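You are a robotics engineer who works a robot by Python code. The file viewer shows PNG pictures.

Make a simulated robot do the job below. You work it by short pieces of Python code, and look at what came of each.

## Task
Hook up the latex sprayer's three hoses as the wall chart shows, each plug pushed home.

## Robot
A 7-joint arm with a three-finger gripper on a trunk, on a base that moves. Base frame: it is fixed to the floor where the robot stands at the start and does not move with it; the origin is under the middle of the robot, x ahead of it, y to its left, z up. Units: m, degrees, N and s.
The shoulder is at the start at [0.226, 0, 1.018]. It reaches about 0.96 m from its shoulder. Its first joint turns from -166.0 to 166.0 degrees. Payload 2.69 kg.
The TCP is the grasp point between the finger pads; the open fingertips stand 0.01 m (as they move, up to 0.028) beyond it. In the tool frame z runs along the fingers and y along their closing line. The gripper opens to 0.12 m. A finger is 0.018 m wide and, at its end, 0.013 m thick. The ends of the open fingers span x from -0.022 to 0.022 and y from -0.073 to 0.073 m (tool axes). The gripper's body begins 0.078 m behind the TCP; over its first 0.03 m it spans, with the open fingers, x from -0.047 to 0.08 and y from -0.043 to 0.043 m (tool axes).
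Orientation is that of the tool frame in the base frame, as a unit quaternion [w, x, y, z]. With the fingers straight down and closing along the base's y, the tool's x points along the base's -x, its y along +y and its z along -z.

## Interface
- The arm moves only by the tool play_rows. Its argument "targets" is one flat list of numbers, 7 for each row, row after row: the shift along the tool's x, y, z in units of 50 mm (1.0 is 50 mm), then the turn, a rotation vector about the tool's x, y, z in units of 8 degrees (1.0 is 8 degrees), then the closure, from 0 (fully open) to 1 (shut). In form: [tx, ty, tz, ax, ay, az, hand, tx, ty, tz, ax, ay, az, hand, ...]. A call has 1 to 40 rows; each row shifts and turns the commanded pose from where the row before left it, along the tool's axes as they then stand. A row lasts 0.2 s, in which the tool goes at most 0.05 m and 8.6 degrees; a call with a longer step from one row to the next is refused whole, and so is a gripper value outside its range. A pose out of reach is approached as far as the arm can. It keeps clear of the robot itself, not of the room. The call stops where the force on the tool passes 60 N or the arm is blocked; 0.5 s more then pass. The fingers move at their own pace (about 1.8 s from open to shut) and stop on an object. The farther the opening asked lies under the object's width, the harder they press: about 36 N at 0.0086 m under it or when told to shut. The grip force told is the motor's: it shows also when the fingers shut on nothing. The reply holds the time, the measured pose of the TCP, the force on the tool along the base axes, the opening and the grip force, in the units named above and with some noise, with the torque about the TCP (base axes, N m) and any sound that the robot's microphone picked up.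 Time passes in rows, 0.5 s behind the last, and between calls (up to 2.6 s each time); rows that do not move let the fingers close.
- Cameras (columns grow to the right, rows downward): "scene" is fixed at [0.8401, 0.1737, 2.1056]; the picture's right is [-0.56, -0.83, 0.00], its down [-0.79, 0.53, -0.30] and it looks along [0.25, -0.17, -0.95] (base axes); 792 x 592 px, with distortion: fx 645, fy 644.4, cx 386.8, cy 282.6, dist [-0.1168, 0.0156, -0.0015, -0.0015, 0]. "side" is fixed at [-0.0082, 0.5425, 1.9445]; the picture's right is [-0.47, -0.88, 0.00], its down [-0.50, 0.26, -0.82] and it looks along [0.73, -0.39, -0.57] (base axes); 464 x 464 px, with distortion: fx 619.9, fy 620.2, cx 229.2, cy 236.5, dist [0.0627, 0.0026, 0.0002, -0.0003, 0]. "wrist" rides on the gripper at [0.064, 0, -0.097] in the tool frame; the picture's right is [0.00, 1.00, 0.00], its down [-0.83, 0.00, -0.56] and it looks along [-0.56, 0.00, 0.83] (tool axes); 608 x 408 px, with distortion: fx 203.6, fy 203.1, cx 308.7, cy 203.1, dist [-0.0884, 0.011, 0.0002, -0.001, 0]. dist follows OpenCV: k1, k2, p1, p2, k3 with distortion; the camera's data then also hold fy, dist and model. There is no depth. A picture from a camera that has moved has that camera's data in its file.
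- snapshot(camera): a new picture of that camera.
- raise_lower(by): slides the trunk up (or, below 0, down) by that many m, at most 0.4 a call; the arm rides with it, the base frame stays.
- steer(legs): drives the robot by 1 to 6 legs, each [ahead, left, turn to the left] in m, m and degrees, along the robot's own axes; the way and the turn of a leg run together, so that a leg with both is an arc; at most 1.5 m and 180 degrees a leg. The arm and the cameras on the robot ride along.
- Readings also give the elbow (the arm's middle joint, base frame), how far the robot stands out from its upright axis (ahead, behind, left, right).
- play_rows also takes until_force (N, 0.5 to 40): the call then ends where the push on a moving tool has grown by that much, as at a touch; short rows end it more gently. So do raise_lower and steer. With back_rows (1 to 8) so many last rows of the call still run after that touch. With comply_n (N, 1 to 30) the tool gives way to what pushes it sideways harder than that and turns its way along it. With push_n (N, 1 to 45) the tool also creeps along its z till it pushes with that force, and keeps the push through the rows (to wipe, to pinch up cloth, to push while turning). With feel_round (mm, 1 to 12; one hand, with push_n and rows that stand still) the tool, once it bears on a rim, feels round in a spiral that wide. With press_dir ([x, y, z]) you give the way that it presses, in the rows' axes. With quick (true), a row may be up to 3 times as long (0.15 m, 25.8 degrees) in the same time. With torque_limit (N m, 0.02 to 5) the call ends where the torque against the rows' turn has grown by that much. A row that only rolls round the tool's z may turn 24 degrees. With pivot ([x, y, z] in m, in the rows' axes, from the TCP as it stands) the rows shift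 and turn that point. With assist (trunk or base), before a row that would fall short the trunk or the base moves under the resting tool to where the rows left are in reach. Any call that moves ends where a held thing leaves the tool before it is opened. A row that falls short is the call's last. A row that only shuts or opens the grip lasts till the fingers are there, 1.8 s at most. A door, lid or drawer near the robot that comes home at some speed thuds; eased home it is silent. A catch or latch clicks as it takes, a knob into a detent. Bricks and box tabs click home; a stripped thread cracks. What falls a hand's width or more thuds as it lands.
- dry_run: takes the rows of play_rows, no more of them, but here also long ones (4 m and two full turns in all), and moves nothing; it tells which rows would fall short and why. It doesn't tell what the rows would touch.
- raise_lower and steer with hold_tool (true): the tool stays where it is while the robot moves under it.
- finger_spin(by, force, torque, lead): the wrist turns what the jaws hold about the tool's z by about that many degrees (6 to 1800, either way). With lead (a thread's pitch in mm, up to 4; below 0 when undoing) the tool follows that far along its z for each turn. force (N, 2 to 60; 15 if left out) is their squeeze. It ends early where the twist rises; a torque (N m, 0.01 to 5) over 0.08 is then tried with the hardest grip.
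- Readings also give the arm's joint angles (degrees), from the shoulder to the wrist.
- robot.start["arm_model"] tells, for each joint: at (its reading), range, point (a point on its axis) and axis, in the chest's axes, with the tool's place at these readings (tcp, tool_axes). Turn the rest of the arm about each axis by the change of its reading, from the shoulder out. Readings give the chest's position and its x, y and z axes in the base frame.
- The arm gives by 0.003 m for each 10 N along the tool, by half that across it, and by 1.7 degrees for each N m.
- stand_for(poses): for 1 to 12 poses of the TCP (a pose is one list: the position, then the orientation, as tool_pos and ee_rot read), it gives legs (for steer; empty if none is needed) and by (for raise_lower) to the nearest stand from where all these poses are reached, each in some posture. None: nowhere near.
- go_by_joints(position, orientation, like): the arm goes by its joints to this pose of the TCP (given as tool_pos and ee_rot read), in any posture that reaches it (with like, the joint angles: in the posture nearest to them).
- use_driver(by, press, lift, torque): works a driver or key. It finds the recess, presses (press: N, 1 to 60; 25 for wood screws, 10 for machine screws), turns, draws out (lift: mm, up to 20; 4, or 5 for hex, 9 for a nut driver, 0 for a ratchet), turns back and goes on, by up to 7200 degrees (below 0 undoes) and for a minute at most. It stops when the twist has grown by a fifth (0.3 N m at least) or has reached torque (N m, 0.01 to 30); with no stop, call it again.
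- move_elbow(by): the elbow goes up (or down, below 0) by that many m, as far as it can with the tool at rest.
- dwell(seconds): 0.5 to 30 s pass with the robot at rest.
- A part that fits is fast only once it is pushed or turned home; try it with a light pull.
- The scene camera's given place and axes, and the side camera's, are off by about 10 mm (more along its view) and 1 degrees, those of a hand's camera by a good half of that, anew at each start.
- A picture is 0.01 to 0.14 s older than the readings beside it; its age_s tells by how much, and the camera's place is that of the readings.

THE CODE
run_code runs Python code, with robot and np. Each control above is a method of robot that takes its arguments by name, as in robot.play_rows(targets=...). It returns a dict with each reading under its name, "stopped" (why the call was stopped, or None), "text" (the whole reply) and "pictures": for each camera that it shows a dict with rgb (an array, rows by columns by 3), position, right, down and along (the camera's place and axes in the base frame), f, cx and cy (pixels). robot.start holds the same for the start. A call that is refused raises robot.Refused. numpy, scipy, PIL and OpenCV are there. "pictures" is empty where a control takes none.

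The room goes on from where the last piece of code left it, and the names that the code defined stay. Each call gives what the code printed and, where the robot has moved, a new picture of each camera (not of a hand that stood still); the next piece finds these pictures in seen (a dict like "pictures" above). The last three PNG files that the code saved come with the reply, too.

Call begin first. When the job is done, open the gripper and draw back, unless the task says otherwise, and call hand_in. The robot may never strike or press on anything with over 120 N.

Request:
begin()

```text
The code runs in /workdir/runs/start0.
clock: 0.0
tool_pos: [0.4304, 0.2418, 1.0]
ee_rot: [-0.001, 0.0, 1.0, 0.0]
force: [0.9, 0.3, -0.3]
torque: [-0.03, -0.01, -0.01]
gripper_width: 0.12
grasp_force: 0.2
joint angles: [-113.0, 97.9, 55.3, 127.2, 61.0, 111.4, 157.7]
elbow: [0.1137, 0.3371, 1.0878]
trunk travel left (down, up): [-0.595, 0.018]
robot x, y, heading: [0.0023, -0.001, 0.1]
stands out: [0.477, 0.306, 0.409, 0.306]
chest position: [0.1268, 0.001, 1.0177]
chest axes: [[1.0, 0.0, 0.0], [0.0, 1.0, 0.0], [0.0, 0.0, 1.0]]
at 0 s; pictures: scene, wrist, side
```

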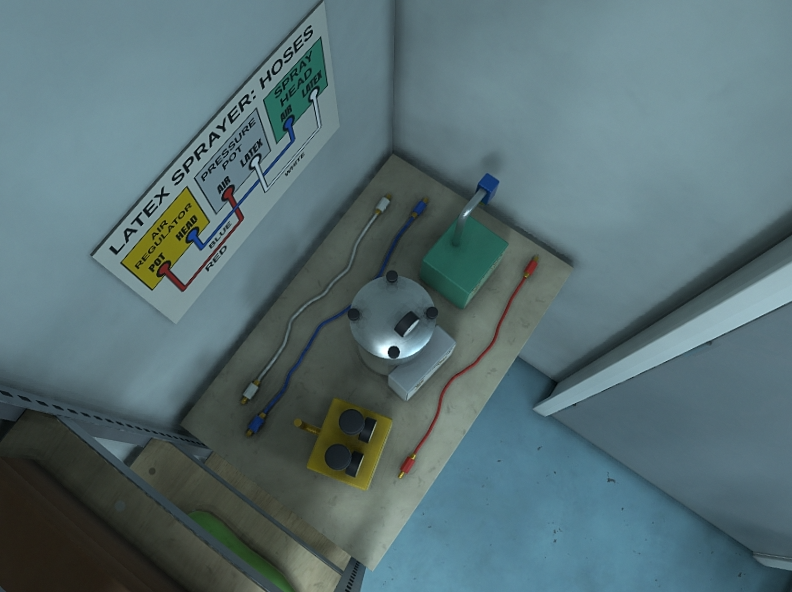

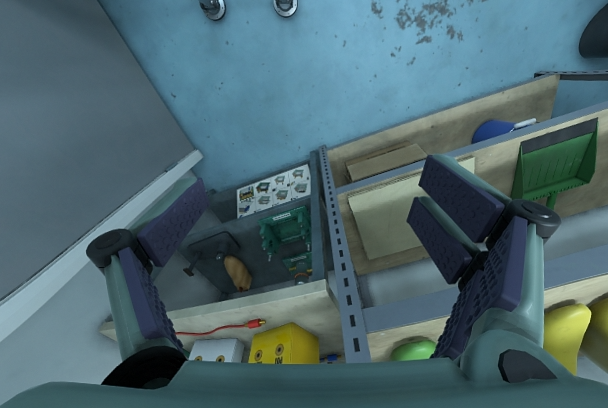

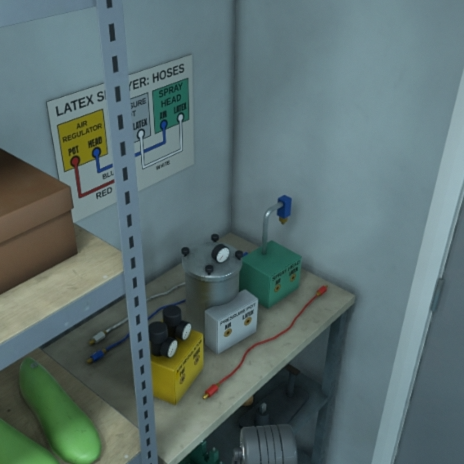

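```python
import numpy as np, cv2, json
from PIL import Image
s=robot.start
print({k:v for k,v in s.items() if k not in('pictures','text')})
for k,p in s['pictures'].items():
    print(k,{a:b for a,b in p.items() if a!='rgb'})
def save(img,name,box=None,z=3):
    im=Image.fromarray(img)
    if box: im=im.crop(box)
    im=im.resize((int(im.width*z),int(im.height*z)),Image.LANCZOS); im.save(name)
P=s['pictures']
save(P['scene']['rgb'],'a.png',(80,0,360,330),4)
save(P['scene']['rgb'],'b.png',(170,140,590,580),3)
save(P['side']['rgb'],'c.png',(60,180,370,440),4)
```

```text
{'stopped': None, 'clock': 0.0, 'tool_pos': [0.4304, 0.2418, 1.0], 'ee_rot': [-0.001, 0.0, 1.0, 0.0], 'force': [0.9, 0.3, -0.3], 'torque': [-0.03, -0.01, -0.01], 'gripper_width': 0.12, 'grasp_force': 0.2, 'joint angles': [-113.0, 97.9, 55.3, 127.2, 61.0, 111.4, 157.7], 'elbow': [0.1137, 0.3371, 1.0878], 'trunk travel left (down, up)': [-0.595, 0.018], 'robot x, y, heading': [0.0023, -0.001, 0.1], 'stands out': [0.477, 0.306, 0.409, 0.306], 'chest position': [0.1268, 0.001, 1.0177], 'chest axes': [[1.0, 0.0, 0.0], [0.0, 1.0, 0.0], [0.0, 0.0, 1.0]], 'arm_model': {'at': [-113.05, 97.89, 55.32, 127.25, 61.04, 111.44, 157.72], 'range': [[-164.0, 164.0], [-66.0, 124.0], [-147.0, 147.0], [2.0, 147.0], [-164.0, 164.0], [-115.0, 115.0], [-172.0, 172.0]], 'point': [[0.1, 0.0, 0.1], [0.1, 0.0, 0.0], [0.0581, 0.0984, 0.0148], [-0.0118, 0.337, 0.0693], [0.0933, 0.3273, 0.1273], [0.3042, 0.2409, 0.2168], [0.3042, 0.2409, 0.1468]], 'axis': [[0.0, 0.0, -1.0], [0.9202, 0.3915, 0.0], [-0.3878, 0.9115, 0.1372], [0.4794, 0.3266, -0.8146], [0.8614, -0.3526, 0.3656], [0.379, 0.9254, -0.0003], [0.0, -0.0003, -1.0]], 'slides': [False, False, False, False, False, False, False], 'tcp': [0.3042, 0.2409, -0.0186], 'tool_axes': [[-1.0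, -0.0003, 0.0], [-0.0003, 1.0, -0.0003], [0.0, -0.0003, -1.0]]}}
scene {'position': array([0.8401, 0.1737, 2.1056]), 'right': array([-0.5552, -0.8317,  0.    ]), 'down': array([-0.7921,  0.5288, -0.3049]), 'along': array([ 0.2536, -0.1693, -0.9524]), 'f': 645.0, 'cx': 386.8, 'cy': 282.6, 'fy': 644.4, 'dist': array([-0.1168,  0.0156, -0.0015, -0.0015,  0.    ]), 'model': 'radial', 'age_s': 0.083}
wrist {'position': array([0.3658, 0.2413, 1.0958]), 'right': array([-4.4e-03,  1.0e+00, -2.0e-04]), 'down': array([0.8318, 0.0038, 0.555 ]), 'along': array([ 0.555 ,  0.0022, -0.8318]), 'f': 203.6, 'cx': 308.7, 'cy': 203.1, 'fy': 203.1, 'dist': array([-0.0884,  0.011 ,  0.0002, -0.001 ,  0.    ]), 'model': 'radial', 'age_s': 0.044}
side {'position': array([-0.0082,  0.5425,  1.9445]), 'right': array([-0.4668, -0.8844,  0.    ]), 'down': array([-0.4999,  0.2639, -0.8249]), 'along': array([ 0.7295, -0.3851, -0.5653]), 'f': 619.9, 'cx': 229.2, 'cy': 236.5, 'fy': 620.2, 'dist': array([ 0.0627,  0.0026,  0.0002, -0.0003,  0.    ]), 'model': 'radial', 'age_s': 0.091}
at 0 s; pictures: a.png, b.png, c.png
```

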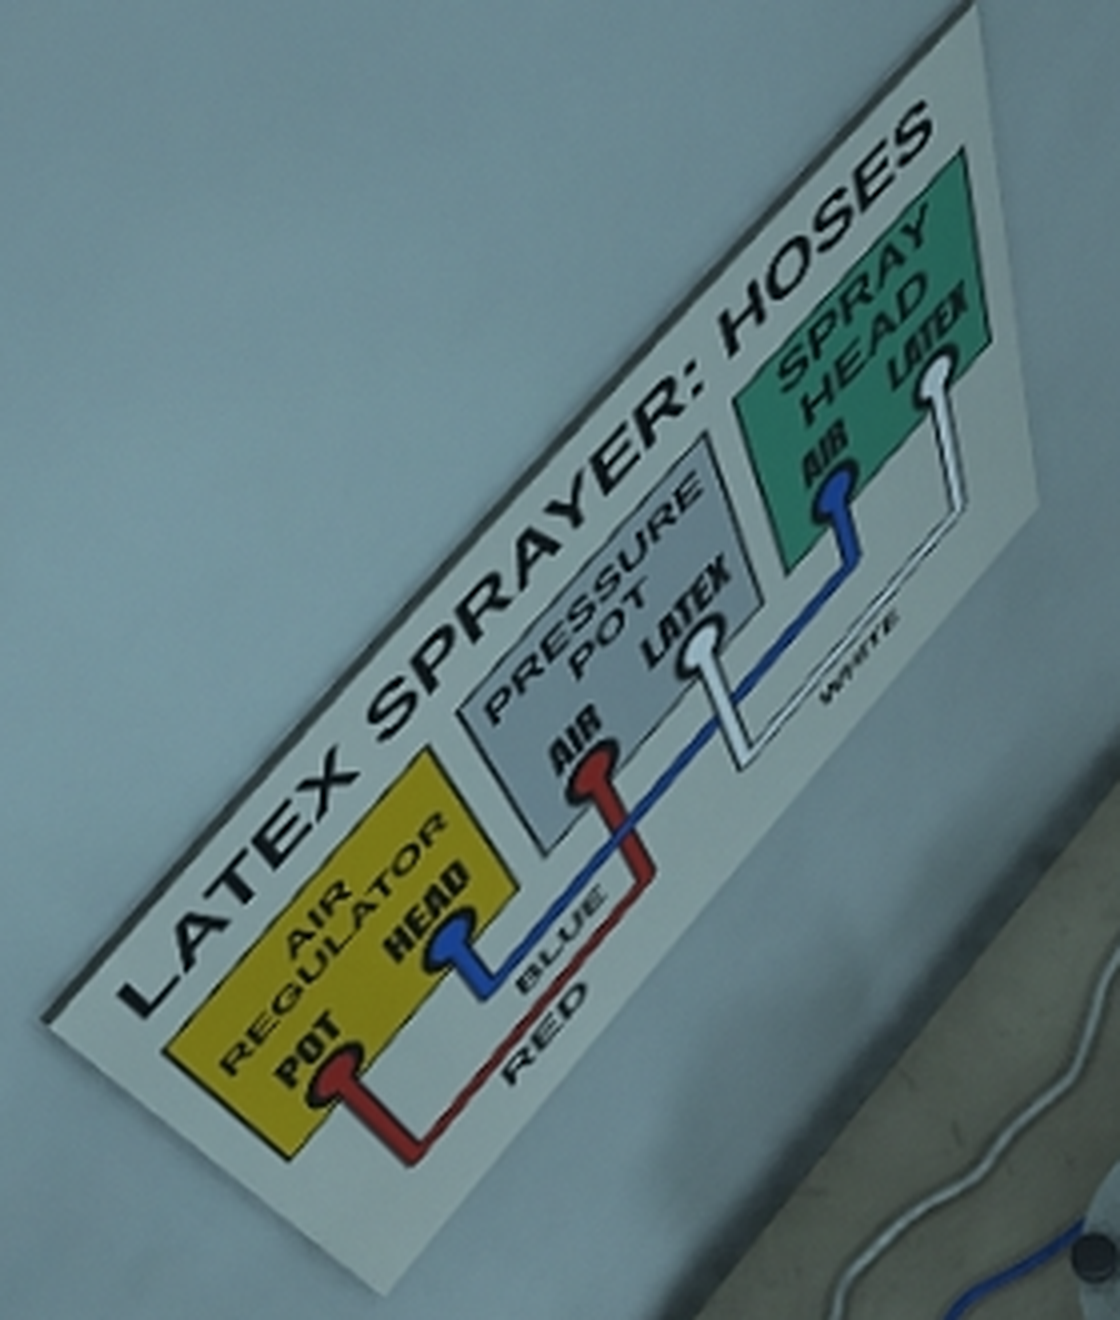

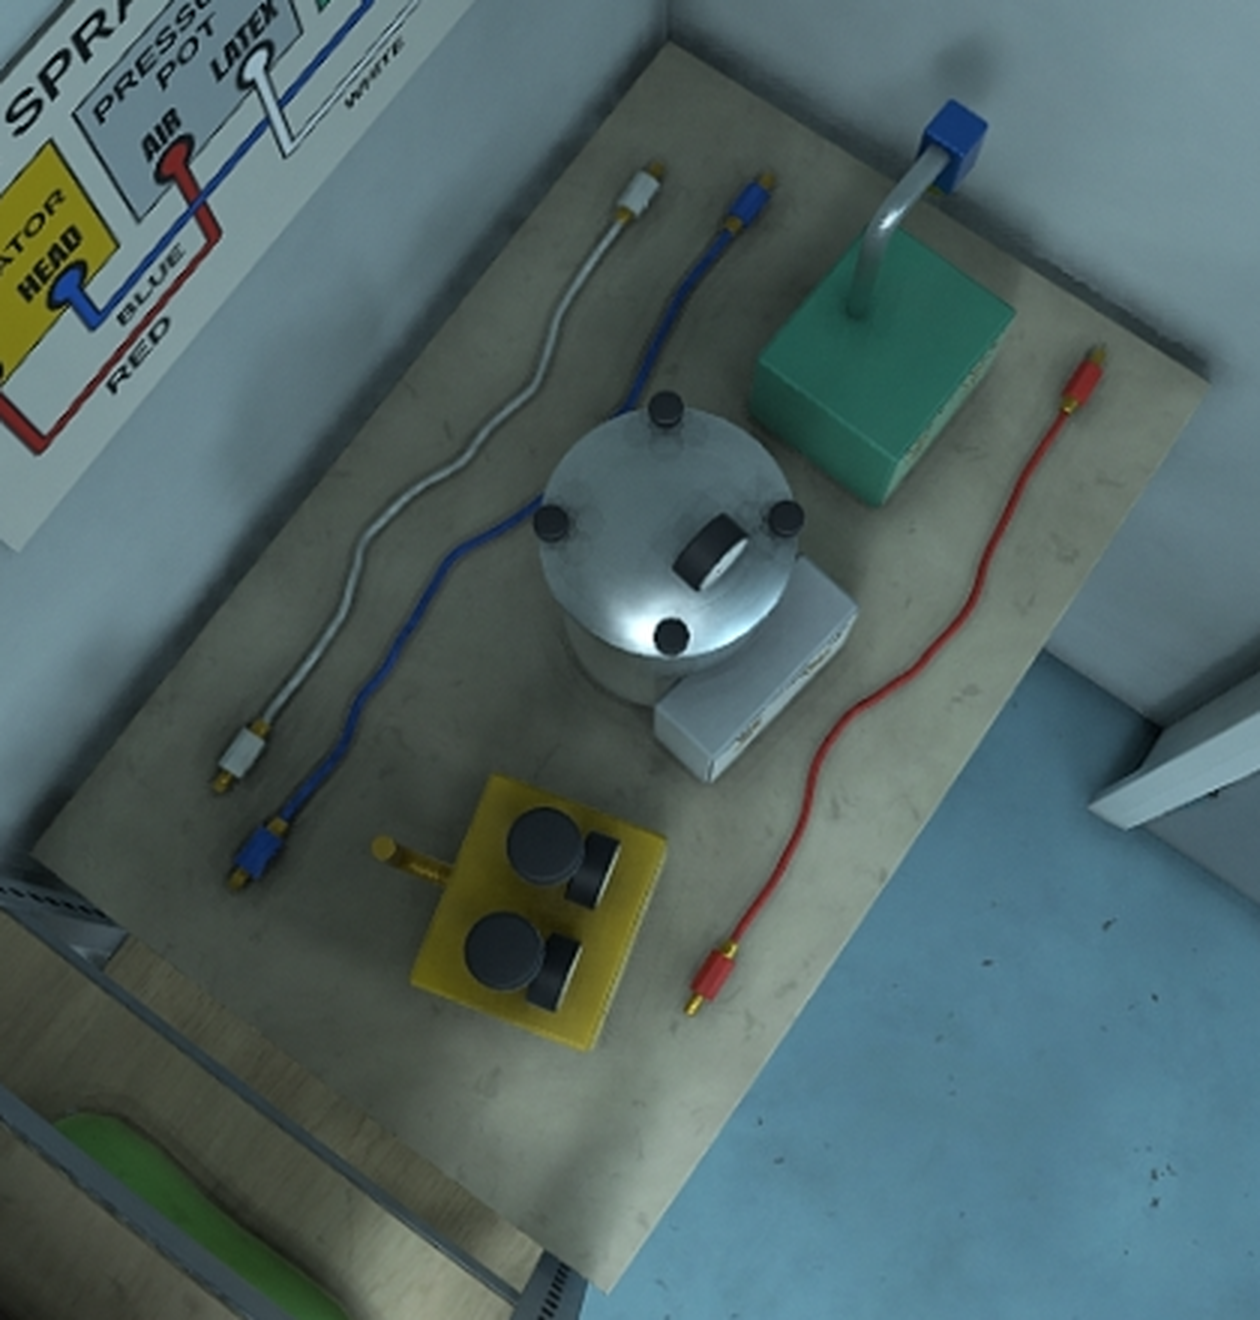

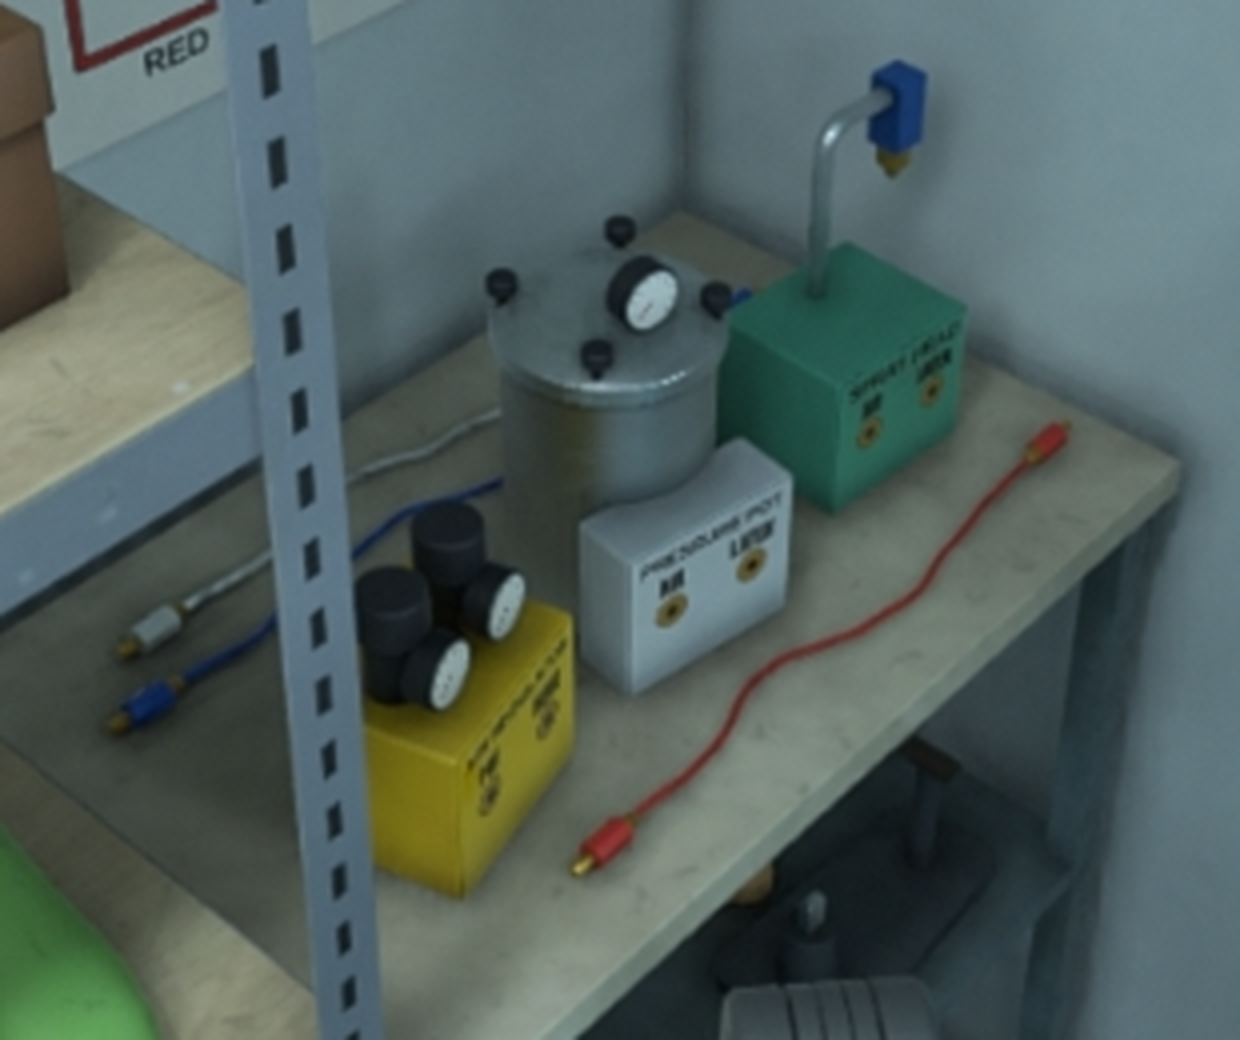

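```python
from scipy.spatial.transform import Rotation as Rot
np.set_printoptions(precision=4,suppress=True,linewidth=150)
def Kof(c): return np.array([[c['f'],0,c['cx']],[0,c.get('fy',c['f']),c['cy']],[0,0,1.]])
def Rof(c): return np.array([c['right'],c['down'],c['along']],float).T
def ray(c,px):
    u=cv2.undistortPointsIter(np.array([[px]],float),Kof(c),np.array(c['dist'],float),None,None,(cv2.TERM_CRITERIA_COUNT|cv2.TERM_CRITERIA_EPS,100,1e-9))[0,0]
    d=Rof(c)@np.array([u[0],u[1],1.]); return np.array(c['position'],float),d/np.linalg.norm(d)
def proj(c,X):
    X=np.atleast_2d(np.array(X,float)); Xc=(X-c['position'])@Rof(c)
    return cv2.projectPoints(Xc,np.zeros(3),np.zeros(3),Kof(c),np.array(c['dist'],float))[0][:,0]
def tri(obs):
    A=np.zeros((3,3));b=np.zeros(3);rs=[ray(c,p) for c,p in obs]
    for o,d in rs:
        M=np.eye(3)-np.outer(d,d);A+=M;b+=M@o
    X=np.linalg.solve(A,b)
    return X,[float(np.linalg.norm(np.cross(X-o,d))) for o,d in rs]
def onz(c,px,z):
    o,d=ray(c,px); return o+d*(z-o[2])/d[2]
SC,SI=P['scene'],P['side']
b=lambda x,y:(170+x/3,140+y/3); c_=lambda x,y:(60+x/4,180+y/4)
pts={'red1':(b(712,975),c_(607,842)),'red2':(b(1083,382),c_(1048,441)),'wh1':(b(242,752),c_(157,627)),'bl1':(b(257,852),c_(150,704)),
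'corner_fr':(b(1211,380),c_(1180,462)),'corner_br':(b(668,42),c_(682,210)),
'green_top_fl':(b(897,457),c_(838,378)),'green_top_fr':(b(1015,312),c_(968,303)),'green_bot_fl':(b(878,505),c_(835,512)),
'grey_top_fl':(b(717,757),c_(630,563)),'grey_top_fr':(b(858,607),c_(792,476)),'yel_top_fl':(b(592,1047),c_(462,760)),'yel_top_fr':(b(667,838),c_(572,614)),
'nozzle_top':(b(958,120),c_(898,70)),'knobA':(b(671,635),c_(597,352)),'knobB':(b(786,517),c_(716,293)),'knobC':(b(666,408),c_(620,226)),'knobD':(b(551,522),c_(501,280)),
'regk1':(b(503,951),c_(392,580)),'regk2':(b(544,845),c_(447,517))}
for k,(p,q) in pts.items():
    X,e=tri([(SC,p),(SI,q)]); print(k,X,np.round(e,4))
```

```text
red1 [0.853  0.1257 0.8716] [0.0057 0.0057]
red2 [ 1.0363 -0.3039  0.8647] [0.0072 0.0072]
wh1 [1.133  0.2966 0.8752] [0.0042 0.0042]
bl1 [1.0731 0.3207 0.8744] [0.0038 0.0038]
corner_fr [ 0.9903 -0.384   0.85  ] [0.0086 0.0086]
corner_br [ 1.4128 -0.218   0.856 ] [0.0052 0.0052]
green_top_fl [ 1.0444 -0.1365  0.9736] [0.0066 0.0066]
green_top_fr [ 1.0809 -0.258   0.9676] [0.0054 0.0054]
green_bot_fl [ 1.0443 -0.1383  0.8608] [0.0061 0.0061]
grey_top_fl [0.9544 0.0579 0.9701] [0.0063 0.0063]
grey_top_fr [ 0.9816 -0.0649  0.9671] [0.0051 0.0051]
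yel_top_fl [0.8563 0.2081 0.9737] [0.005 0.005]
yel_top_fr [0.9309 0.1077 0.9712] [0.0053 0.0053]
nozzle_top [ 1.1643 -0.2479  1.1072] [0.0061 0.0061]
knobA [1.0105 0.0516 1.0832] [0.0042 0.0042]
knobB [ 1.0304 -0.0372  1.0823] [0.0046 0.0046]
knobC [ 1.1189 -0.0178  1.0827] [0.0043 0.0043]
knobD [1.099  0.0713 1.0841] [0.0044 0.0044]
regk1 [0.9226 0.2169 1.0502] [0.0035 0.0035]
regk2 [0.9585 0.169  1.0468] [0.0045 0.0045]
at 0 s; pictures: none, as the robot has not moved
```

```python
for k,p in {'fl':b(610,1293),'bl':b(35,855),'fr':b(1211,380),'br':b(668,42)}.items(): print(k,onz(SC,p,0.857))
for k,p in {'wallfloor1':(519,357),'wallfloor2':(556,383),'doorframe_foot1':(533,409),'doorframe_foot2':(546,416),'doorfoot':(752,551),'frame2':(757,566)}.items(): print(k,onz(SC,p,0.0))
W=P['wrist']
for k,p in {'post foot':(322,147),'doorframe':(200,152),'shelf r foot':(536,75),'door':(100,0),'wheel1':(213,10),'wheel2':(285,5)}.items(): print(k,onz(W,p,0.0))
for k,p in {'bench fl':(326,279),'bench fr':(101,326)}.items(): print(k,onz(W,p,0.857))
save(W['rgb'],'a.png',None,2.5)
save(P['side']['rgb'],'b.png',None,2.5)
save(P['scene']['rgb'],'c.png',(0,340,420,592),3)
```

```text
fl [0.7273 0.278  0.857 ]
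bl [1.1517 0.4412 0.857 ]
fr [ 0.9863 -0.3895  0.857 ]
br [ 1.4105 -0.2226  0.857 ]
wallfloor1 [ 0.9396 -0.4222  0.    ]
wallfloor2 [ 0.8001 -0.472   0.    ]
doorframe_foot1 [ 0.7753 -0.3567  0.    ]
doorframe_foot2 [ 0.7328 -0.3783  0.    ]
doorfoot [-0.0037 -0.6726  0.    ]
frame2 [-0.0499 -0.6564  0.    ]
post foot [0.7249 0.3158 0.    ]
doorframe [ 0.7494 -0.3752  0.    ]
shelf r foot [0.3075 1.3969 0.    ]
door [ 0.0482 -0.6551  0.    ]
wheel1 [ 0.1166 -0.1627  0.    ]
wheel2 [0.1089 0.1427 0.    ]
bench fl [0.6998 0.2758 0.857 ]
bench fr [ 0.9678 -0.3723  0.857 ]
at 0 s; pictures: a.png, b.png, c.png
```

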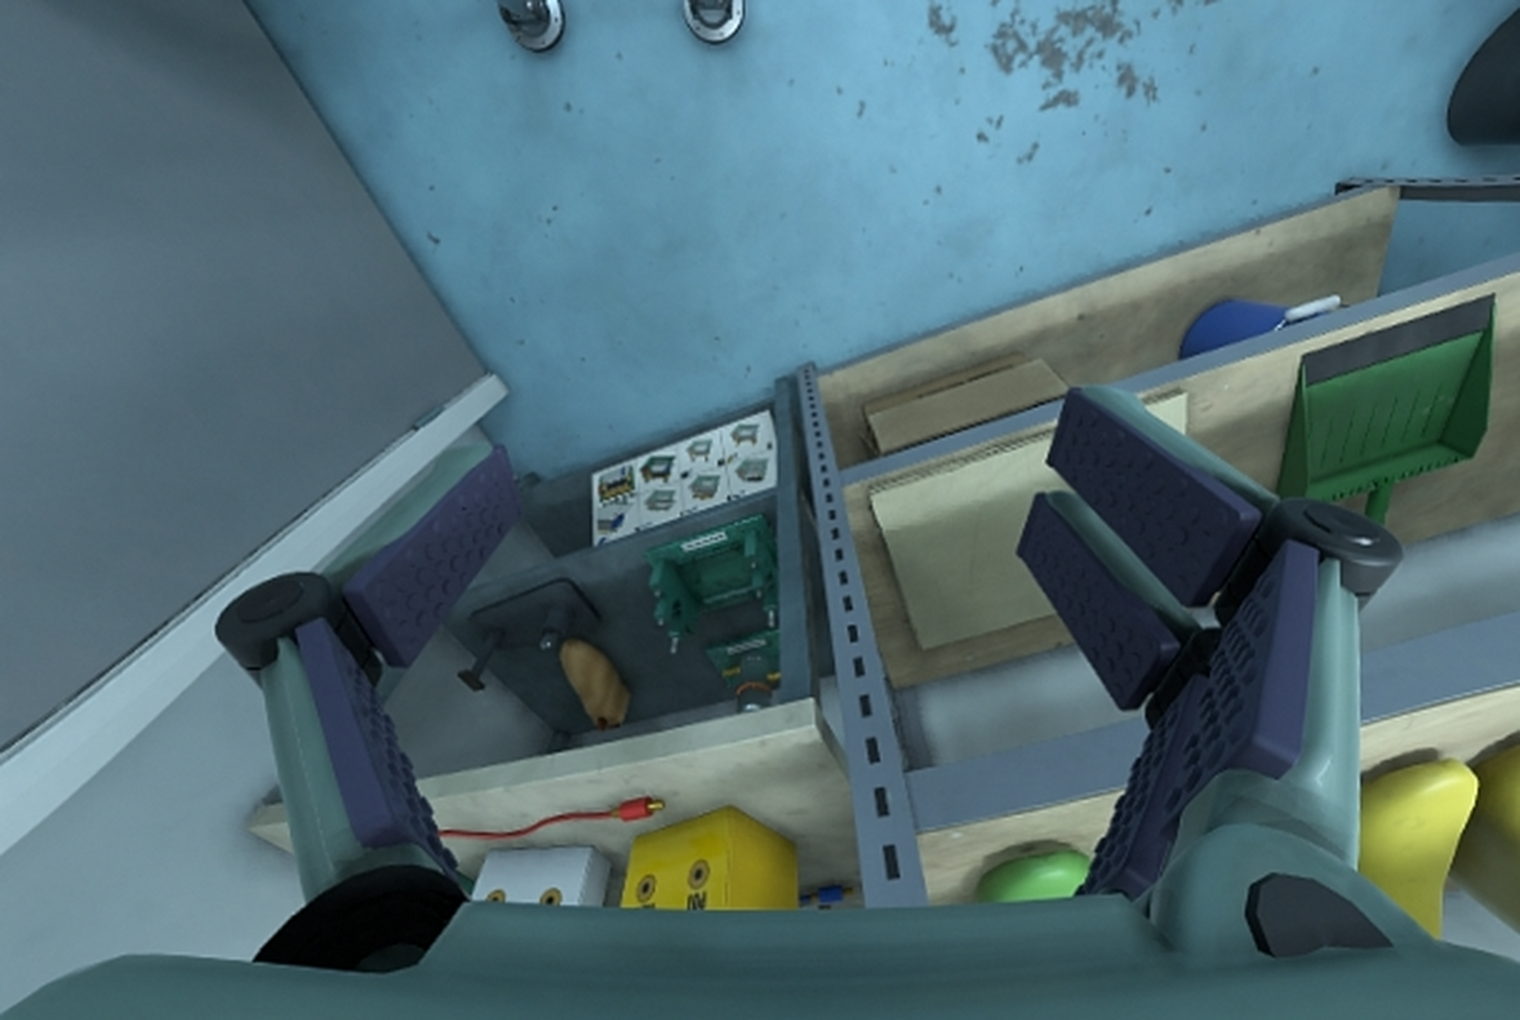

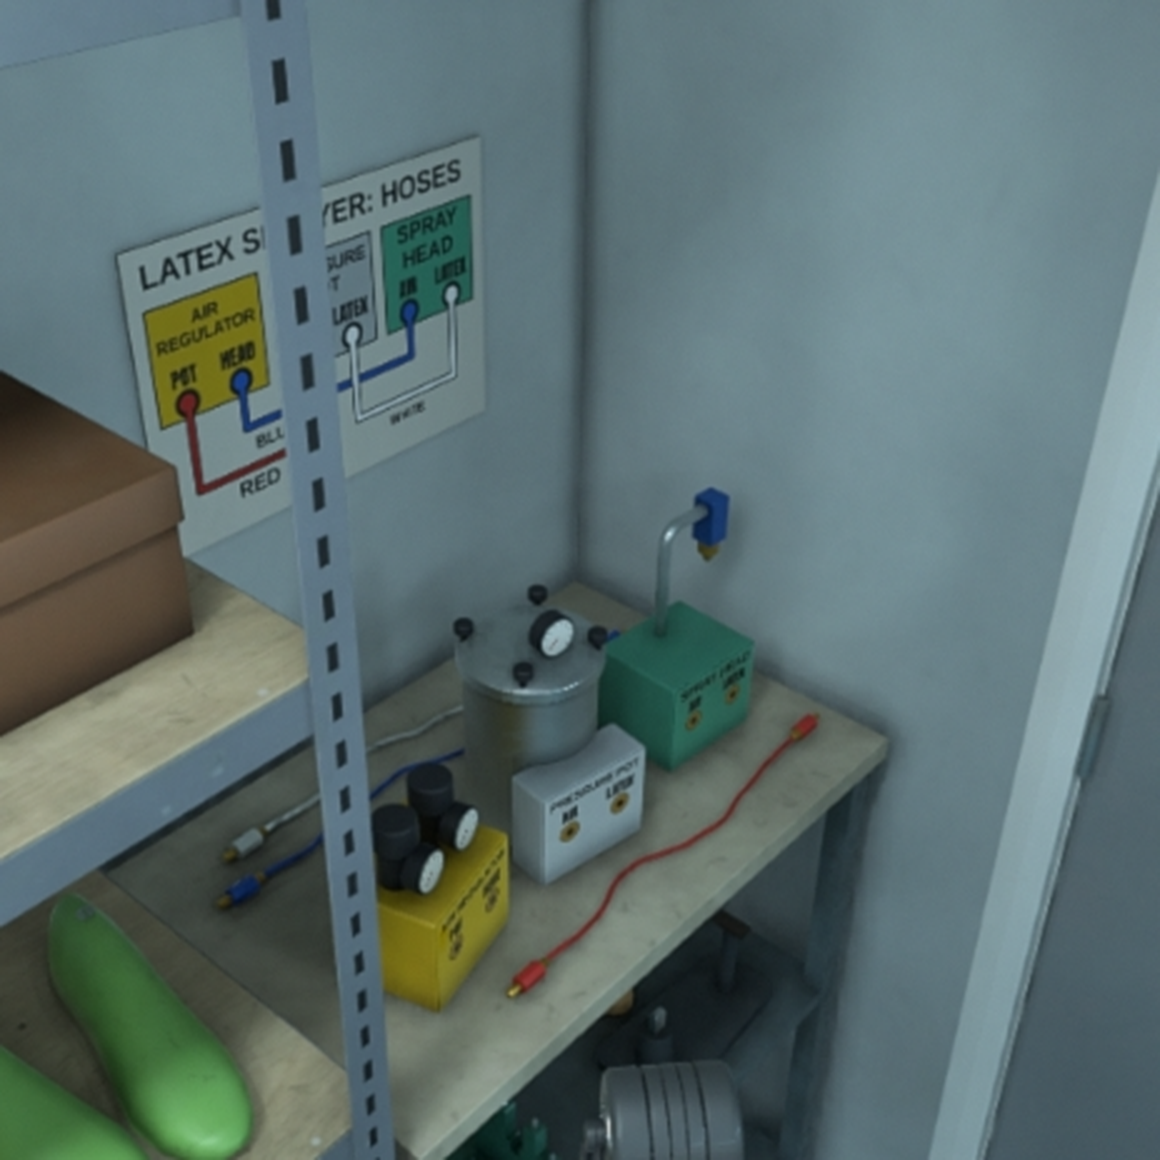

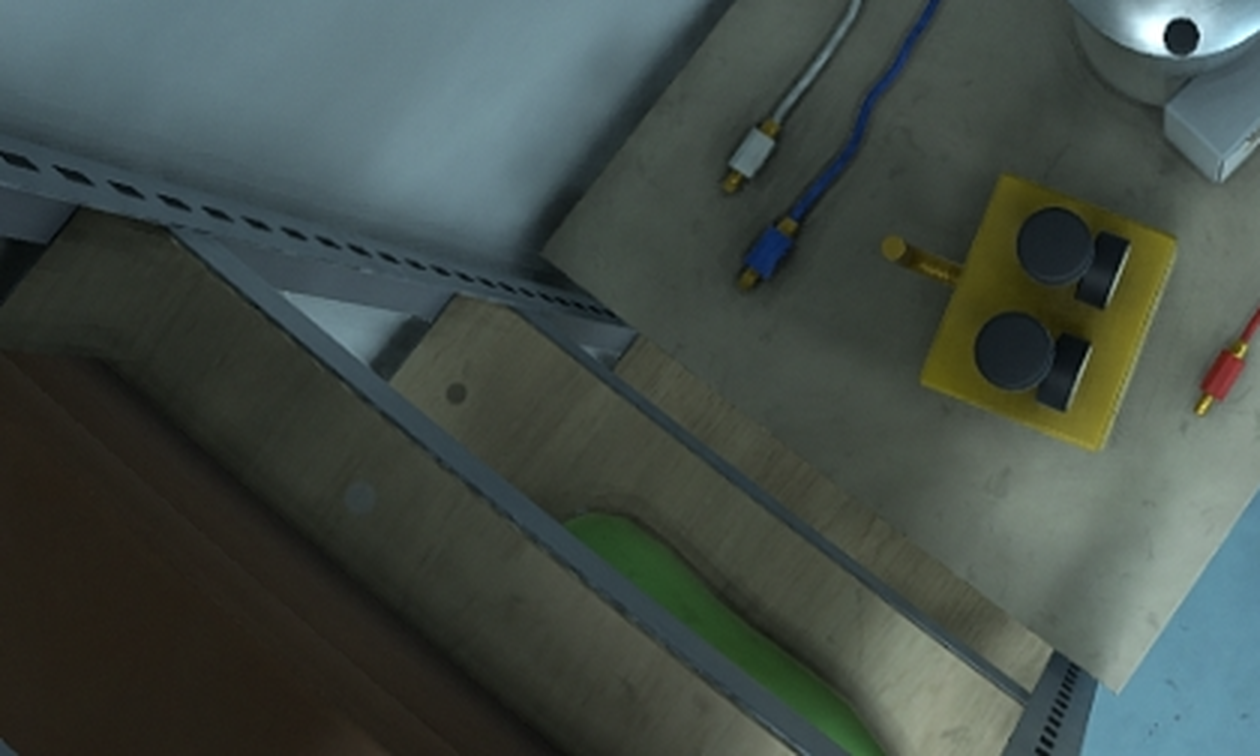

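```python
AM=s['arm_model']
Q0=np.array(AM['at']);RNG=np.array(AM['range']);PT=np.array(AM['point']);AX=np.array(AM['axis']);AX/=np.linalg.norm(AX,axis=1)[:,None]
TCP0=np.array(AM['tcp']);TR0=np.array(AM['tool_axes']).T
def fk(q):
    R=np.eye(3);t=np.zeros(3);pts=[];axs=[]
    for i in range(7):
        p=R@PT[i]+t;a=R@AX[i];pts.append(p);axs.append(a)
        Ri=Rot.from_rotvec(a*np.radians(q[i]-Q0[i])).as_matrix()
        R=Ri@R;t=Ri@(t-p)+p
    return R@TCP0+t,R@TR0,np.array(pts),np.array(axs)
for q in ([0,0,0,0,0,0,0],[0,90,0,0,0,0,0],[0,90,0,90,0,0,0],[0,124,0,60,0,0,0],[0,124,147,60,0,0,0],[0,124,90,60,0,0,0]):
    p,R,pts,axs=fk(np.array(q,float));print(q,'tcp',p,'elb',pts[3],'wr',pts[5],'z',R[:,2],'x',R[:,0])
TH=np.radians(21.3);BO=np.array([0.986,-0.389,0]);RB=Rot.from_rotvec([0,0,TH]).as_matrix()
def B(u,v,z): return BO+RB@np.array([u,v,z])
def toB(p): return (np.array(p)-BO)@RB
for k,p in {'wh2':b(642,194),'bl2':b(749,203),'wh1':b(242,752),'bl1':b(257,852),'r1':b(712,975),'r2':b(1083,382)}.items(): print(k,toB(onz(SC,p,0.868)))
for k,pl in {'white':[(258,728),(300,680),(342,615),(362,545),(400,500),(460,463),(500,415),(535,385),(555,315),(585,265),(622,218)],'blue':[(282,822),(340,750),(360,700),(400,645),(455,552),(545,500),(628,405),(680,300),(728,232)],'red':[(733,945),(790,860),(825,745),(855,712),(915,672),(968,615),(1010,505),(1068,410)]}.items():
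    X=np.array([onz(SC,b(*p),0.862) for p in pl]);print(k,np.linalg.norm(np.diff(X,axis=0),axis=1).sum())
print(toB([0,0,0]))
```

```text
[0, 0, 0, 0, 0, 0, 0] tcp [ 0.1     0.0002 -0.9554] elb [ 0.1353  0.     -0.36  ] wr [ 0.1001  0.0001 -0.72  ] z [-0.0001  0.0001 -1.    ] x [-1.     -0.      0.0001]
[0, 90, 0, 0, 0, 0, 0] tcp [1.0554 0.0001 0.    ] elb [0.46   0.     0.0353] wr [0.82   0.0001 0.0001] z [ 1.      0.     -0.0001] x [-0.0001 -0.0001 -1.    ]
[0, 90, 0, 90, 0, 0, 0] tcp [0.4953 0.0001 0.6307] elb [0.46   0.     0.0353] wr [0.4953 0.0001 0.3953] z [0.0001 0.     1.    ] x [ 1.     -0.0001 -0.0001]
[0, 124, 0, 60, 0, 0, 0] tcp [0.3724 0.0001 0.827 ] elb [0.3787 0.     0.2306] wr [0.3888 0.0001 0.5922] z [-0.0696  0.0001  0.9976] x [ 0.9976 -0.0001  0.0696]
[0, 124, 147, 60, 0, 0, 0] tcp [ 0.9207 -0.2906  0.014 ] elb [ 0.4151 -0.0192  0.1767] wr [ 0.7275 -0.1795  0.0899] z [ 0.8206 -0.4717 -0.3225] x [0.4835 0.2724 0.8319]
[0, 124, 90, 60, 0, 0, 0] tcp [ 0.6705 -0.5334  0.3849] elb [ 0.3985 -0.0353  0.2013] wr [ 0.573  -0.3295  0.3191] z [ 0.4145 -0.866   0.2796] x [0.718  0.5    0.4841]
wh2 [0.3989 0.1151 0.868 ]
bl2 [0.3337 0.0778 0.868 ]
wh1 [0.3849 0.5824 0.868 ]
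bl1 [0.3377 0.6271 0.868 ]
r1 [0.059  0.5237 0.868 ]
r2 [0.0728 0.0568 0.868 ]
white 0.4397343610460065
blue 0.5098526377807797
red 0.4326140382416646
[-0.7773  0.7206  0.    ]
at 0 s; pictures: none, as the robot has not moved
```

```python
def q2R(q): return Rot.from_quat([q[1],q[2],q[3],q[0]]).as_matrix()
def R2q(R): x=Rot.from_matrix(R).as_quat(); return [float(x[3]),float(x[0]),float(x[1]),float(x[2])]
def toolR(yawB,tilt=0.,roll=0.):
    "tip direction (tool -x) at yawB deg from bench u; fingers lean toward the tip by tilt"
    a=TH+np.radians(yawB);f=np.array([np.cos(a),np.sin(a),0]);up=np.array([0,0,1.]);t=np.radians(tilt)
    z=np.sin(t)*f-np.cos(t)*up;x=-np.cos(t)*f-np.sin(t)*up
    R=np.array([x,np.cross(z,x),z]).T
    return Rot.from_rotvec(f*np.radians(roll)).as_matrix()@R
def ik(p,R,q,fix=None,it=60):
    q=np.array(q,float)
    for _ in range(it):
        pp,RR,pts,axs=fk(q)
        e=np.r_[p-pp,0.3*Rot.from_matrix(R@RR.T).as_rotvec()]
        if np.linalg.norm(e)<2e-4: return q,True
        J=np.vstack([np.cross(axs,pp-pts).T,0.3*axs.T])
        if fix is not None: J[:,fix]=0
        dq=np.degrees(J.T@np.linalg.solve(J@J.T+1e-4*np.eye(6),e))
        q+=dq*min(1,20/np.abs(dq).max())
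    return q,False
def chest_of(bu,bv,hd,z=1.03):
    Rc=Rot.from_rotvec([0,0,TH+np.radians(hd)]).as_matrix(); return B(bu,bv,z)+Rc@np.array([0.125,0,0]),Rc
BOXES={'back':([0.46,-1,0],[2,3,3]),'right':([-3,-1,0],[2,-0.012,3]),'frame':([-0.27,-1,0],[-0.175,0.125,3]),'door':([-1.2,-1,0],[-0.2,0.10,3]),'shelf':([-0.015,0.728,0],[0.46,2,3]),'bench':([0,0,0],[0.46,0.715,0.86]),
'reg':([0.11,0.485,0.86],[0.23,0.63,0.975]),'regtop':([0.125,0.5,0.86],[0.21,0.61,1.055]),'potbox':([0.12,0.30,0.86],[0.18,0.43,0.972]),'pot':([0.143,0.275,0.86],[0.30,0.43,1.11]),'head':([0.14,0.085,0.86],[0.25,0.225,0.975]),'noz':([0.19,0.04,0.86],[0.245,0.18,1.115])}
def clear(pts,rad):
    best=(9,'')
    X=toB(pts)
    for k,(lo,hi) in BOXES.items():
        d=np.linalg.norm(np.maximum(0,np.maximum(np.array(lo)-X,X-np.array(hi))),axis=1).min()-rad
        if d<best[0]: best=(round(float(d),3),k)
    return best
def armclear(q,cp,Rc):
    p,R,pts,_=fk(q);w=lambda x:cp+Rc@x
    seg=lambda a,b_:np.linspace(w(a),w(b_),12)
    return min(clear(seg(pts[1],pts[3]),0.06),clear(seg(pts[3],pts[5]),0.055),clear(seg(pts[5],p-R[:,2]*0.12),0.05))
def sols(p,R,cp,Rc,side):
    pl=Rc.T@(p-cp);Rl=Rc.T@R;out=[]
    q=Q0.copy() if side>0 else np.array([113,98,-55,127,-61,111,0.])
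    for j3 in np.arange(60,147,8)*side:
        q[2]=j3
        q2,ok=ik(pl,Rl,q,fix=2)
        if ok:
            q=q2.copy();q2=(q2+180)%360-180
            m=np.minimum(q2-RNG[:,0],RNG[:,1]-q2).min()
            if m>0: out.append((q2,m,armclear(q2,cp,Rc),toB(cp+Rc@fk(q2)[2][3])))
    return out
T={'r1':(0.059,0.524,0.88,90),'r2':(0.07,0.10,0.88,-90),'wh1':(0.385,0.575,0.88,90),'bl1':(0.338,0.62,0.88,90),'s1':(0.07,0.57,0.935,15),'s3':(0.09,0.40,0.935,-9),'s6':(0.10,0.12,0.935,-5),'s6hi':(0.0,0.12,1.05,-5),'bl1hi':(0.338,0.62,1.1,90)}
for st in [(-0.42,0.48,0),(-0.5,0.48,0),(-0.62,0.48,0)]:
    cp,Rc=chest_of(*st);print(st)
    for k,(u,v,z,y) in T.items():
        for side in (1,-1):
            o=sols(B(u,v,z),toolR(y,10),cp,Rc,side)
            if o:
                bb=max(o,key=lambda r:min(r[1]/200,r[2][0]));print('  ',k,side,len(o),np.round(bb[0]),round(bb[1]),bb[2],np.round(bb[3],2))
            else: print('  ',k,side,None)
```

```text
(-0.42, 0.48, 0)
   r1 1 None
   r1 -1 None
   r2 1 None
   r2 -1 3 [112. 114. -92. 117. -79.  78. -86.] 10 (-0.024, 'frame') [-0.29  0.16  1.18]
   wh1 1 6 [-42. 121. 116.  82.  63.  77.  60.] 3 (-0.001, 'shelf') [0.06 0.67 1.2 ]
   wh1 -1 8 [  31.  121. -116.   82.  -45.   66.  125.] 3 (-0.009, 'pot') [0.09 0.34 1.2 ]
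   bl1 1 5 [-55. 120. 108.  93.  69.  78.  59.] 4 (-0.052, 'shelf') [0.02 0.72 1.2 ]
   bl1 -1 7 [  34.  120. -108.   93.  -53.   66.  137.] 4 (-0.003, 'pot') [0.09 0.33 1.2 ]
   s1 1 1 [-92.  94.  60. 146.  72. 100. 109.] 1 (0.01, 'shelf') [-0.18  0.84  1.07]
   s1 -1 1 [  53.   94.  -60.  146.  -72.  101. -100.] 1 (0.025, 'regtop') [0.04 0.21 1.07]
   s3 1 None
   s3 -1 1 [  86.   89.  -60.  144.  -75.  104. -112.] 3 (-0.024, 'frame') [-0.14  0.12  1.04]
   s6 1 None
   s6 -1 2 [ 108.   89.  -68.  113.  -84.  101. -170.] 2 (-0.053, 'frame') [-0.28  0.13  1.03]
   s6hi 1 None
   s6hi -1 None
   bl1hi 1 2 [-53. 123.  84.  73.  69. 108.  67.] 1 (-0.032, 'shelf') [0.01 0.7  1.23]
   bl1hi -1 4 [ 31. 116. -76.  73. -61. 102. 141.] 8 (0.04, 'pot') [0.1  0.35 1.2 ]
(-0.5, 0.48, 0)
   r1 1 2 [-71. 113.  84. 134.  74.  87.  27.] 11 (0.006, 'reg') [-0.14  0.78  1.17]
   r1 -1 3 [ 61.  76. -68. 134. -82. 106. 163.] 9 (0.006, 'reg') [-0.08  0.19  0.95]
   r2 1 1 [ -7.  88.  76. 106.  90.  94. 172.] 0 (-0.021, 'regtop') [0.09 0.49 1.02]
   r2 -1 4 [  97.  119. -100.  106.  -75.   75.  -85.] 5 (-0.026, 'frame') [-0.28  0.16  1.2 ]
   wh1 1 11 [-28. 114. 124.  57.  60.  82.  71.] 10 (0.02, 'back') [0.04 0.61 1.16]
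   wh1 -1 11 [  13.  120. -140.   57.  -26.   70.  108.] 4 (0.006, 'pot') [0.05 0.43 1.19]
   bl1 1 9 [-38. 120. 124.  71.  58.  76.  70.] 4 (0.012, 'shelf') [-0.01  0.66  1.2 ]
   bl1 -1 10 [  20.  120. -124.   71.  -40.   67.  122.] 4 (0.01, 'pot') [0.04 0.4  1.2 ]
   s1 1 3 [-83.  98.  68. 134.  78.  96. 112.] 13 (0.021, 'shelf') [-0.2   0.83  1.1 ]
   s1 -1 3 [  54.   98.  -68.  134.  -78.   96. -113.] 13 (0.025, 'regtop') [-0.04  0.21  1.1 ]
   s3 1 2 [-60. 116.  76. 132.  70.  78. 115.] 8 (0.008, 'shelf') [-0.09  0.74  1.2 ]
   s3 -1 3 [  71.   80.  -60.  132.  -87.  115. -115.] 0 (-0.01, 'frame') [-0.13  0.15  0.99]
   s6 1 None
   s6 -1 4 [ 100.  108.  -84.  102.  -73.   82. -172.] 0 (-0.046, 'frame') [-0.3   0.14  1.14]
   s6hi 1 None
   s6hi -1 None
   bl1hi 1 3 [-35. 119.  92.  46.  77. 111.  79.] 4 (0.037, 'shelf') [0.   0.63 1.2 ]
   bl1hi -1 5 [ 16. 116. -84.  46. -66. 106. 127.] 8 (0.062, 'pot') [0.04 0.42 1.19]
(-0.62, 0.48, 0)
   r1 1 4 [-55.  88.  76. 112.  93. 112.  35.] 3 (0.006, 'reg') [-0.16  0.76  1.02]
   r1 -1 5 [ 51.  77. -68. 112. -89. 106. 149.] 9 (0.006, 'reg') [-0.15  0.23  0.96]
   r2 1 8 [   0.   76.   60.   84.  107.  107. -167.] 5 (0.024, 'head') [-0.04  0.45  0.96]
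   r2 -1 7 [  74.  122. -116.   84.  -64.   71.  -90.] 2 (-0.005, 'frame') [-0.28  0.19  1.21]
   wh1 1 None
   wh1 -1 None
   bl1 1 None
   bl1 -1 None
   s1 1 3 [-65.  89.  68. 113.  91. 106. 118.] 9 (0.025, 'regtop') [-0.21  0.79  1.04]
   s1 -1 3 [  44.   89.  -68.  113.  -91.  105. -127.] 10 (0.025, 'regtop') [-0.11  0.25  1.04]
   s3 1 4 [-43.  88.  68. 110.  93. 106. 124.] 9 (0.024, 'pot') [-0.11  0.7   1.03]
   s3 -1 4 [  68.  123.  -92.  110.  -67.   71. -131.] 1 (0.024, 'pot') [-0.25  0.21  1.23]
   s6 1 7 [ -2.  96.  76.  81.  96. 102. 107.] 13 (0.049, 'head') [-0.04  0.46  1.07]
   s6 -1 2 [  76.   89.  -68.   81.  -96.  102. -172.] 0 (-0.046, 'frame') [-0.28  0.14  1.04]
   s6hi 1 None
   s6hi -1 2 [  92.  106.  -68.   89.  -75.  101. -172.] 0 (-0.051, 'frame') [-0.37  0.14  1.14]
   bl1hi 1 None
   bl1hi -1 None
at 0 s; pictures: none, as the robot has not moved
```

```python
class S: pass
st=S(); st.r=s; st.hand=0.0; st.log=[]
def upd(r,quiet=False):
    st.r=r; st.log.append({k:v for k,v in r.items() if k!='pictures'})
    if not quiet: show()
    return r
def pose(): return np.array(st.r['tool_pos'],float),q2R(st.r['ee_rot'])
def ypr(R):
    f=toB(BO-R[:,0]); y=toB(BO+R[:,1]);
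    yaw=np.degrees(np.arctan2(y[1],y[0]))-90
    return (yaw+180)%360-180,np.degrees(np.arctan2(-R[2,0],-R[2,2])),np.degrees(np.arcsin(R[2,1]))
def show():
    r=st.r;p,R=pose()
    print('t%.0f'%r['clock'],'B',toB(p),'ypr',np.round(ypr(R),1),'F',toB(BO+np.array(r['force'])).round(1),'T',toB(BO+np.array(r['torque'])).round(2),'w',r['gripper_width'],'g',r['grasp_force'],'q',r['joint angles'],'elb',toB(r['elbow']).round(2),'stop',r['stopped'])
    for l in r['text'].split('\n'):
        if l.split(':')[0] not in ('clock','tool_pos','ee_rot','force','torque','gripper_width','grasp_force','joint angles','elbow','trunk travel left (down, up)','robot x, y, heading','stands out','chest position','chest axes') and l.strip(): print('   >',l)
def rows_to(wps,hand=None,step=0.03,astep=6,start=None):
    p,R=start or pose();h=st.hand if hand is None else hand;rows=[]
    for p1,R1 in wps:
        p1=np.array(p1,float);rv=Rot.from_matrix(R.T@R1).as_rotvec()
        n=max(1,int(np.ceil(max(np.linalg.norm(p1-p)/step,np.degrees(np.linalg.norm(rv))/astep))))
        dp=(p1-p)/n;dR=Rot.from_rotvec(rv/n).as_matrix()
        for i in range(n):
            rows.append(list(R.T@dp/0.05)+list(np.degrees(rv/n)/8)+[h]);R=R@dR
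        p,R=p1,R1
    return rows
flat=lambda rows:[float(x) for r in rows for x in r]
def go(wps,hand=None,step=0.03,astep=6,quiet=False,**kw):
    rows=rows_to(wps,hand,step,astep)
    if hand is not None: st.hand=hand
    for i in range(0,len(rows),40):
        r=upd(robot.play_rows(targets=flat(rows[i:i+40]),**kw),quiet)
        if r['stopped']:
            if quiet: show()
            break
    return r
def dry(wps,step=0.03,astep=6):
    r=robot.dry_run(targets=flat(rows_to(wps,None,step,astep)[:40]));print(r['text']);return r
def grip(h,n=1):
    st.hand=h;return upd(robot.play_rows(targets=[0,0,0,0,0,0,h]*n))
def chest(): return np.array(st.r['chest position']),np.array(st.r['chest axes']).T
def baseB():
    x,y,h=st.r['robot x, y, heading'];return toB([x,y,0])[:2],h-21.3
p,R=pose()
wp=[(np.array([0.52,0.05,1.08]),toolR(-21.3,15))]
dry(wp)
r=go(wp)
print(r['text'])
r=upd(robot.steer(legs=[[0,0,21.2]]));print(baseB(),r['stands out'])
```

```text
every row is in reach
t2 B [-0.2738  0.5758  1.0801] ypr [-21.2  15.1   0.2] F [-0.4 -0.3 -0.4] T [-0.02 -0.    0.  ] w 0.12 g 0.0 q [-87.9, 112.6, 43.3, 128.7, 54.3, 98.5, 124.6] elb [-0.41  0.93  1.18] stop None
   > joints allow a turn about the tool's z of: [50.0, 0.0]
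clock: 2.1
tool_pos: [0.5217, 0.048, 1.0801]
ee_rot: [0.131, -0.001, 0.991, 0.002]
force: [-0.3, -0.4, -0.4]
torque: [-0.02, -0.01, 0.0]
gripper_width: 0.12
grasp_force: 0.0
joint angles: [-87.9, 112.6, 43.3, 128.7, 54.3, 98.5, 124.6]
elbow: [0.2645, 0.3233, 1.1805]
joints allow a turn about the tool's z of: [50.0, 0.0]
trunk travel left (down, up): [-0.595, 0.018]
robot x, y, heading: [0.0023, -0.001, 0.1]
stands out: [0.545, 0.306, 0.395, 0.306]
chest position: [0.1266, 0.001, 1.0175]
chest axes: [[1.0, 0.0001, 0.0002], [-0.0001, 1.0, 0.0], [-0.0002, 0.0, 1.0]]
t4 B [-0.2564  0.7676  1.0811] ypr [-0.  15.   0.1] F [ 0.3  0.2 -0.3] T [-0.02 -0.02 -0.03] w 0.12 g 0.1 q [-87.9, 112.5, 43.4, 128.7, 54.4, 98.3, 124.7] elb [-0.51  1.04  1.18] stop None
(array([-0.7794,  0.722 ]), 0.0) [0.545, 0.306, 0.395, 0.306]
at 4 s; pictures: scene, wrist, side
```

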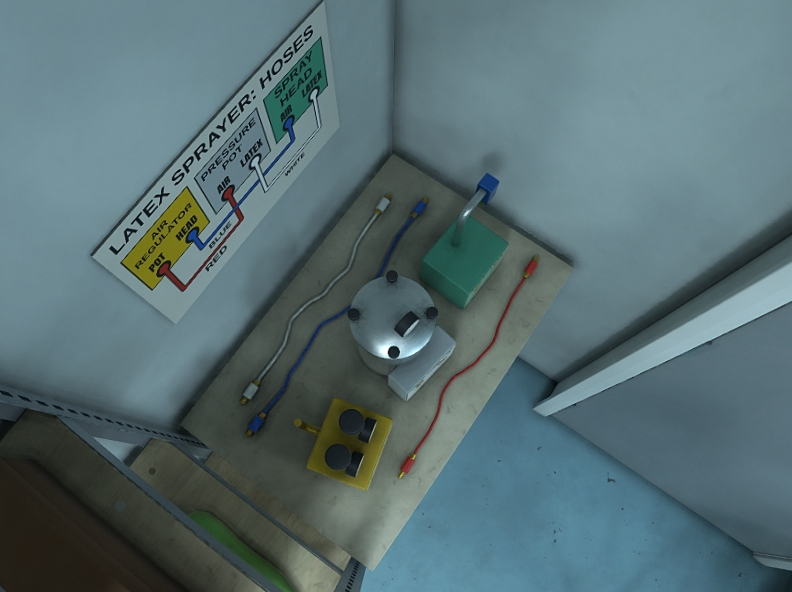

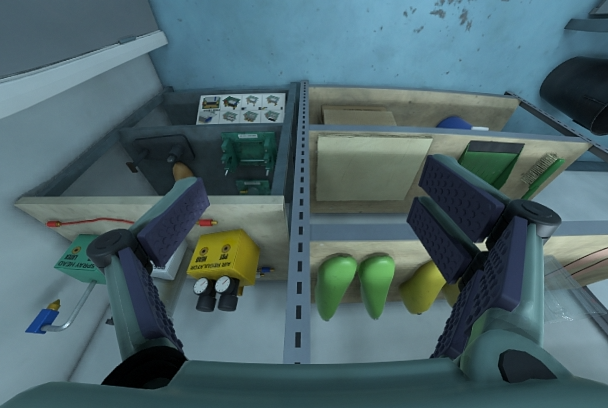

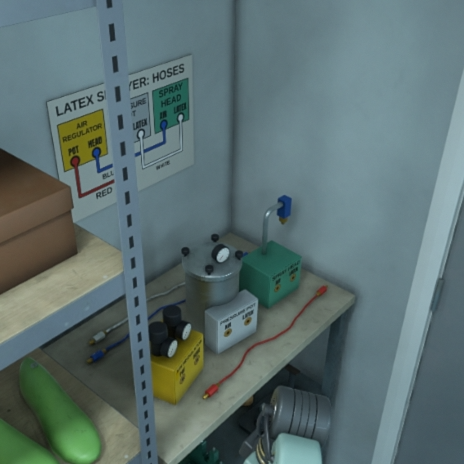

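```python
views=[]
def keep(tag=''):
    w=robot.snapshot(camera='wrist')['pictures']['wrist'] 
    p,R=pose();views.append(dict(c=w,p=p,R=R,tag=tag,w=st.r['gripper_width']));return w
r=upd(robot.steer(legs=[[0,-0.22,0],[0.15,0,0]]));print(baseB(),r['stands out'])
w=keep('stand');print({a:b_ for a,b_ in w.items() if a!='rgb'})
p,R=pose();print(R.T@(w['position']-p),R.T@Rof(w))
save(np.ascontiguousarray(w['rgb'][::-1,::-1]),'a.png',None,2.5)
```

```text
t7 B [-0.1104  0.5534  1.0802] ypr [-0.1 15.   0.1] F [ 0.9 -0.5  0.3] T [-0.02 -0.02 -0.01] w 0.12 g 0.0 q [-87.9, 112.5, 43.4, 128.7, 54.4, 98.4, 124.7] elb [-0.37  0.83  1.18] stop None
(array([-0.6317,  0.5091]), -0.1999999999999993) [0.545, 0.306, 0.395, 0.306]
{'position': array([0.6007, 0.0538, 1.1562]), 'right': array([-0.3651,  0.931 ,  0.0009]), 'down': array([0.6131, 0.2397, 0.7528]), 'along': array([ 0.7006,  0.2754, -0.6583]), 'f': 203.6, 'cx': 308.7, 'cy': 203.1, 'fy': 203.1, 'dist': array([-0.0884,  0.011 ,  0.0002, -0.001 ,  0.    ]), 'model': 'radial', 'age_s': 0.038}
[ 0.0651 -0.0009 -0.0961] [[ 0.0045 -0.8305 -0.557 ]
 [ 1.      0.0038  0.0025]
 [ 0.0001 -0.557   0.8305]]
at 7 s; pictures: scene, wrist, side, a.png
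```

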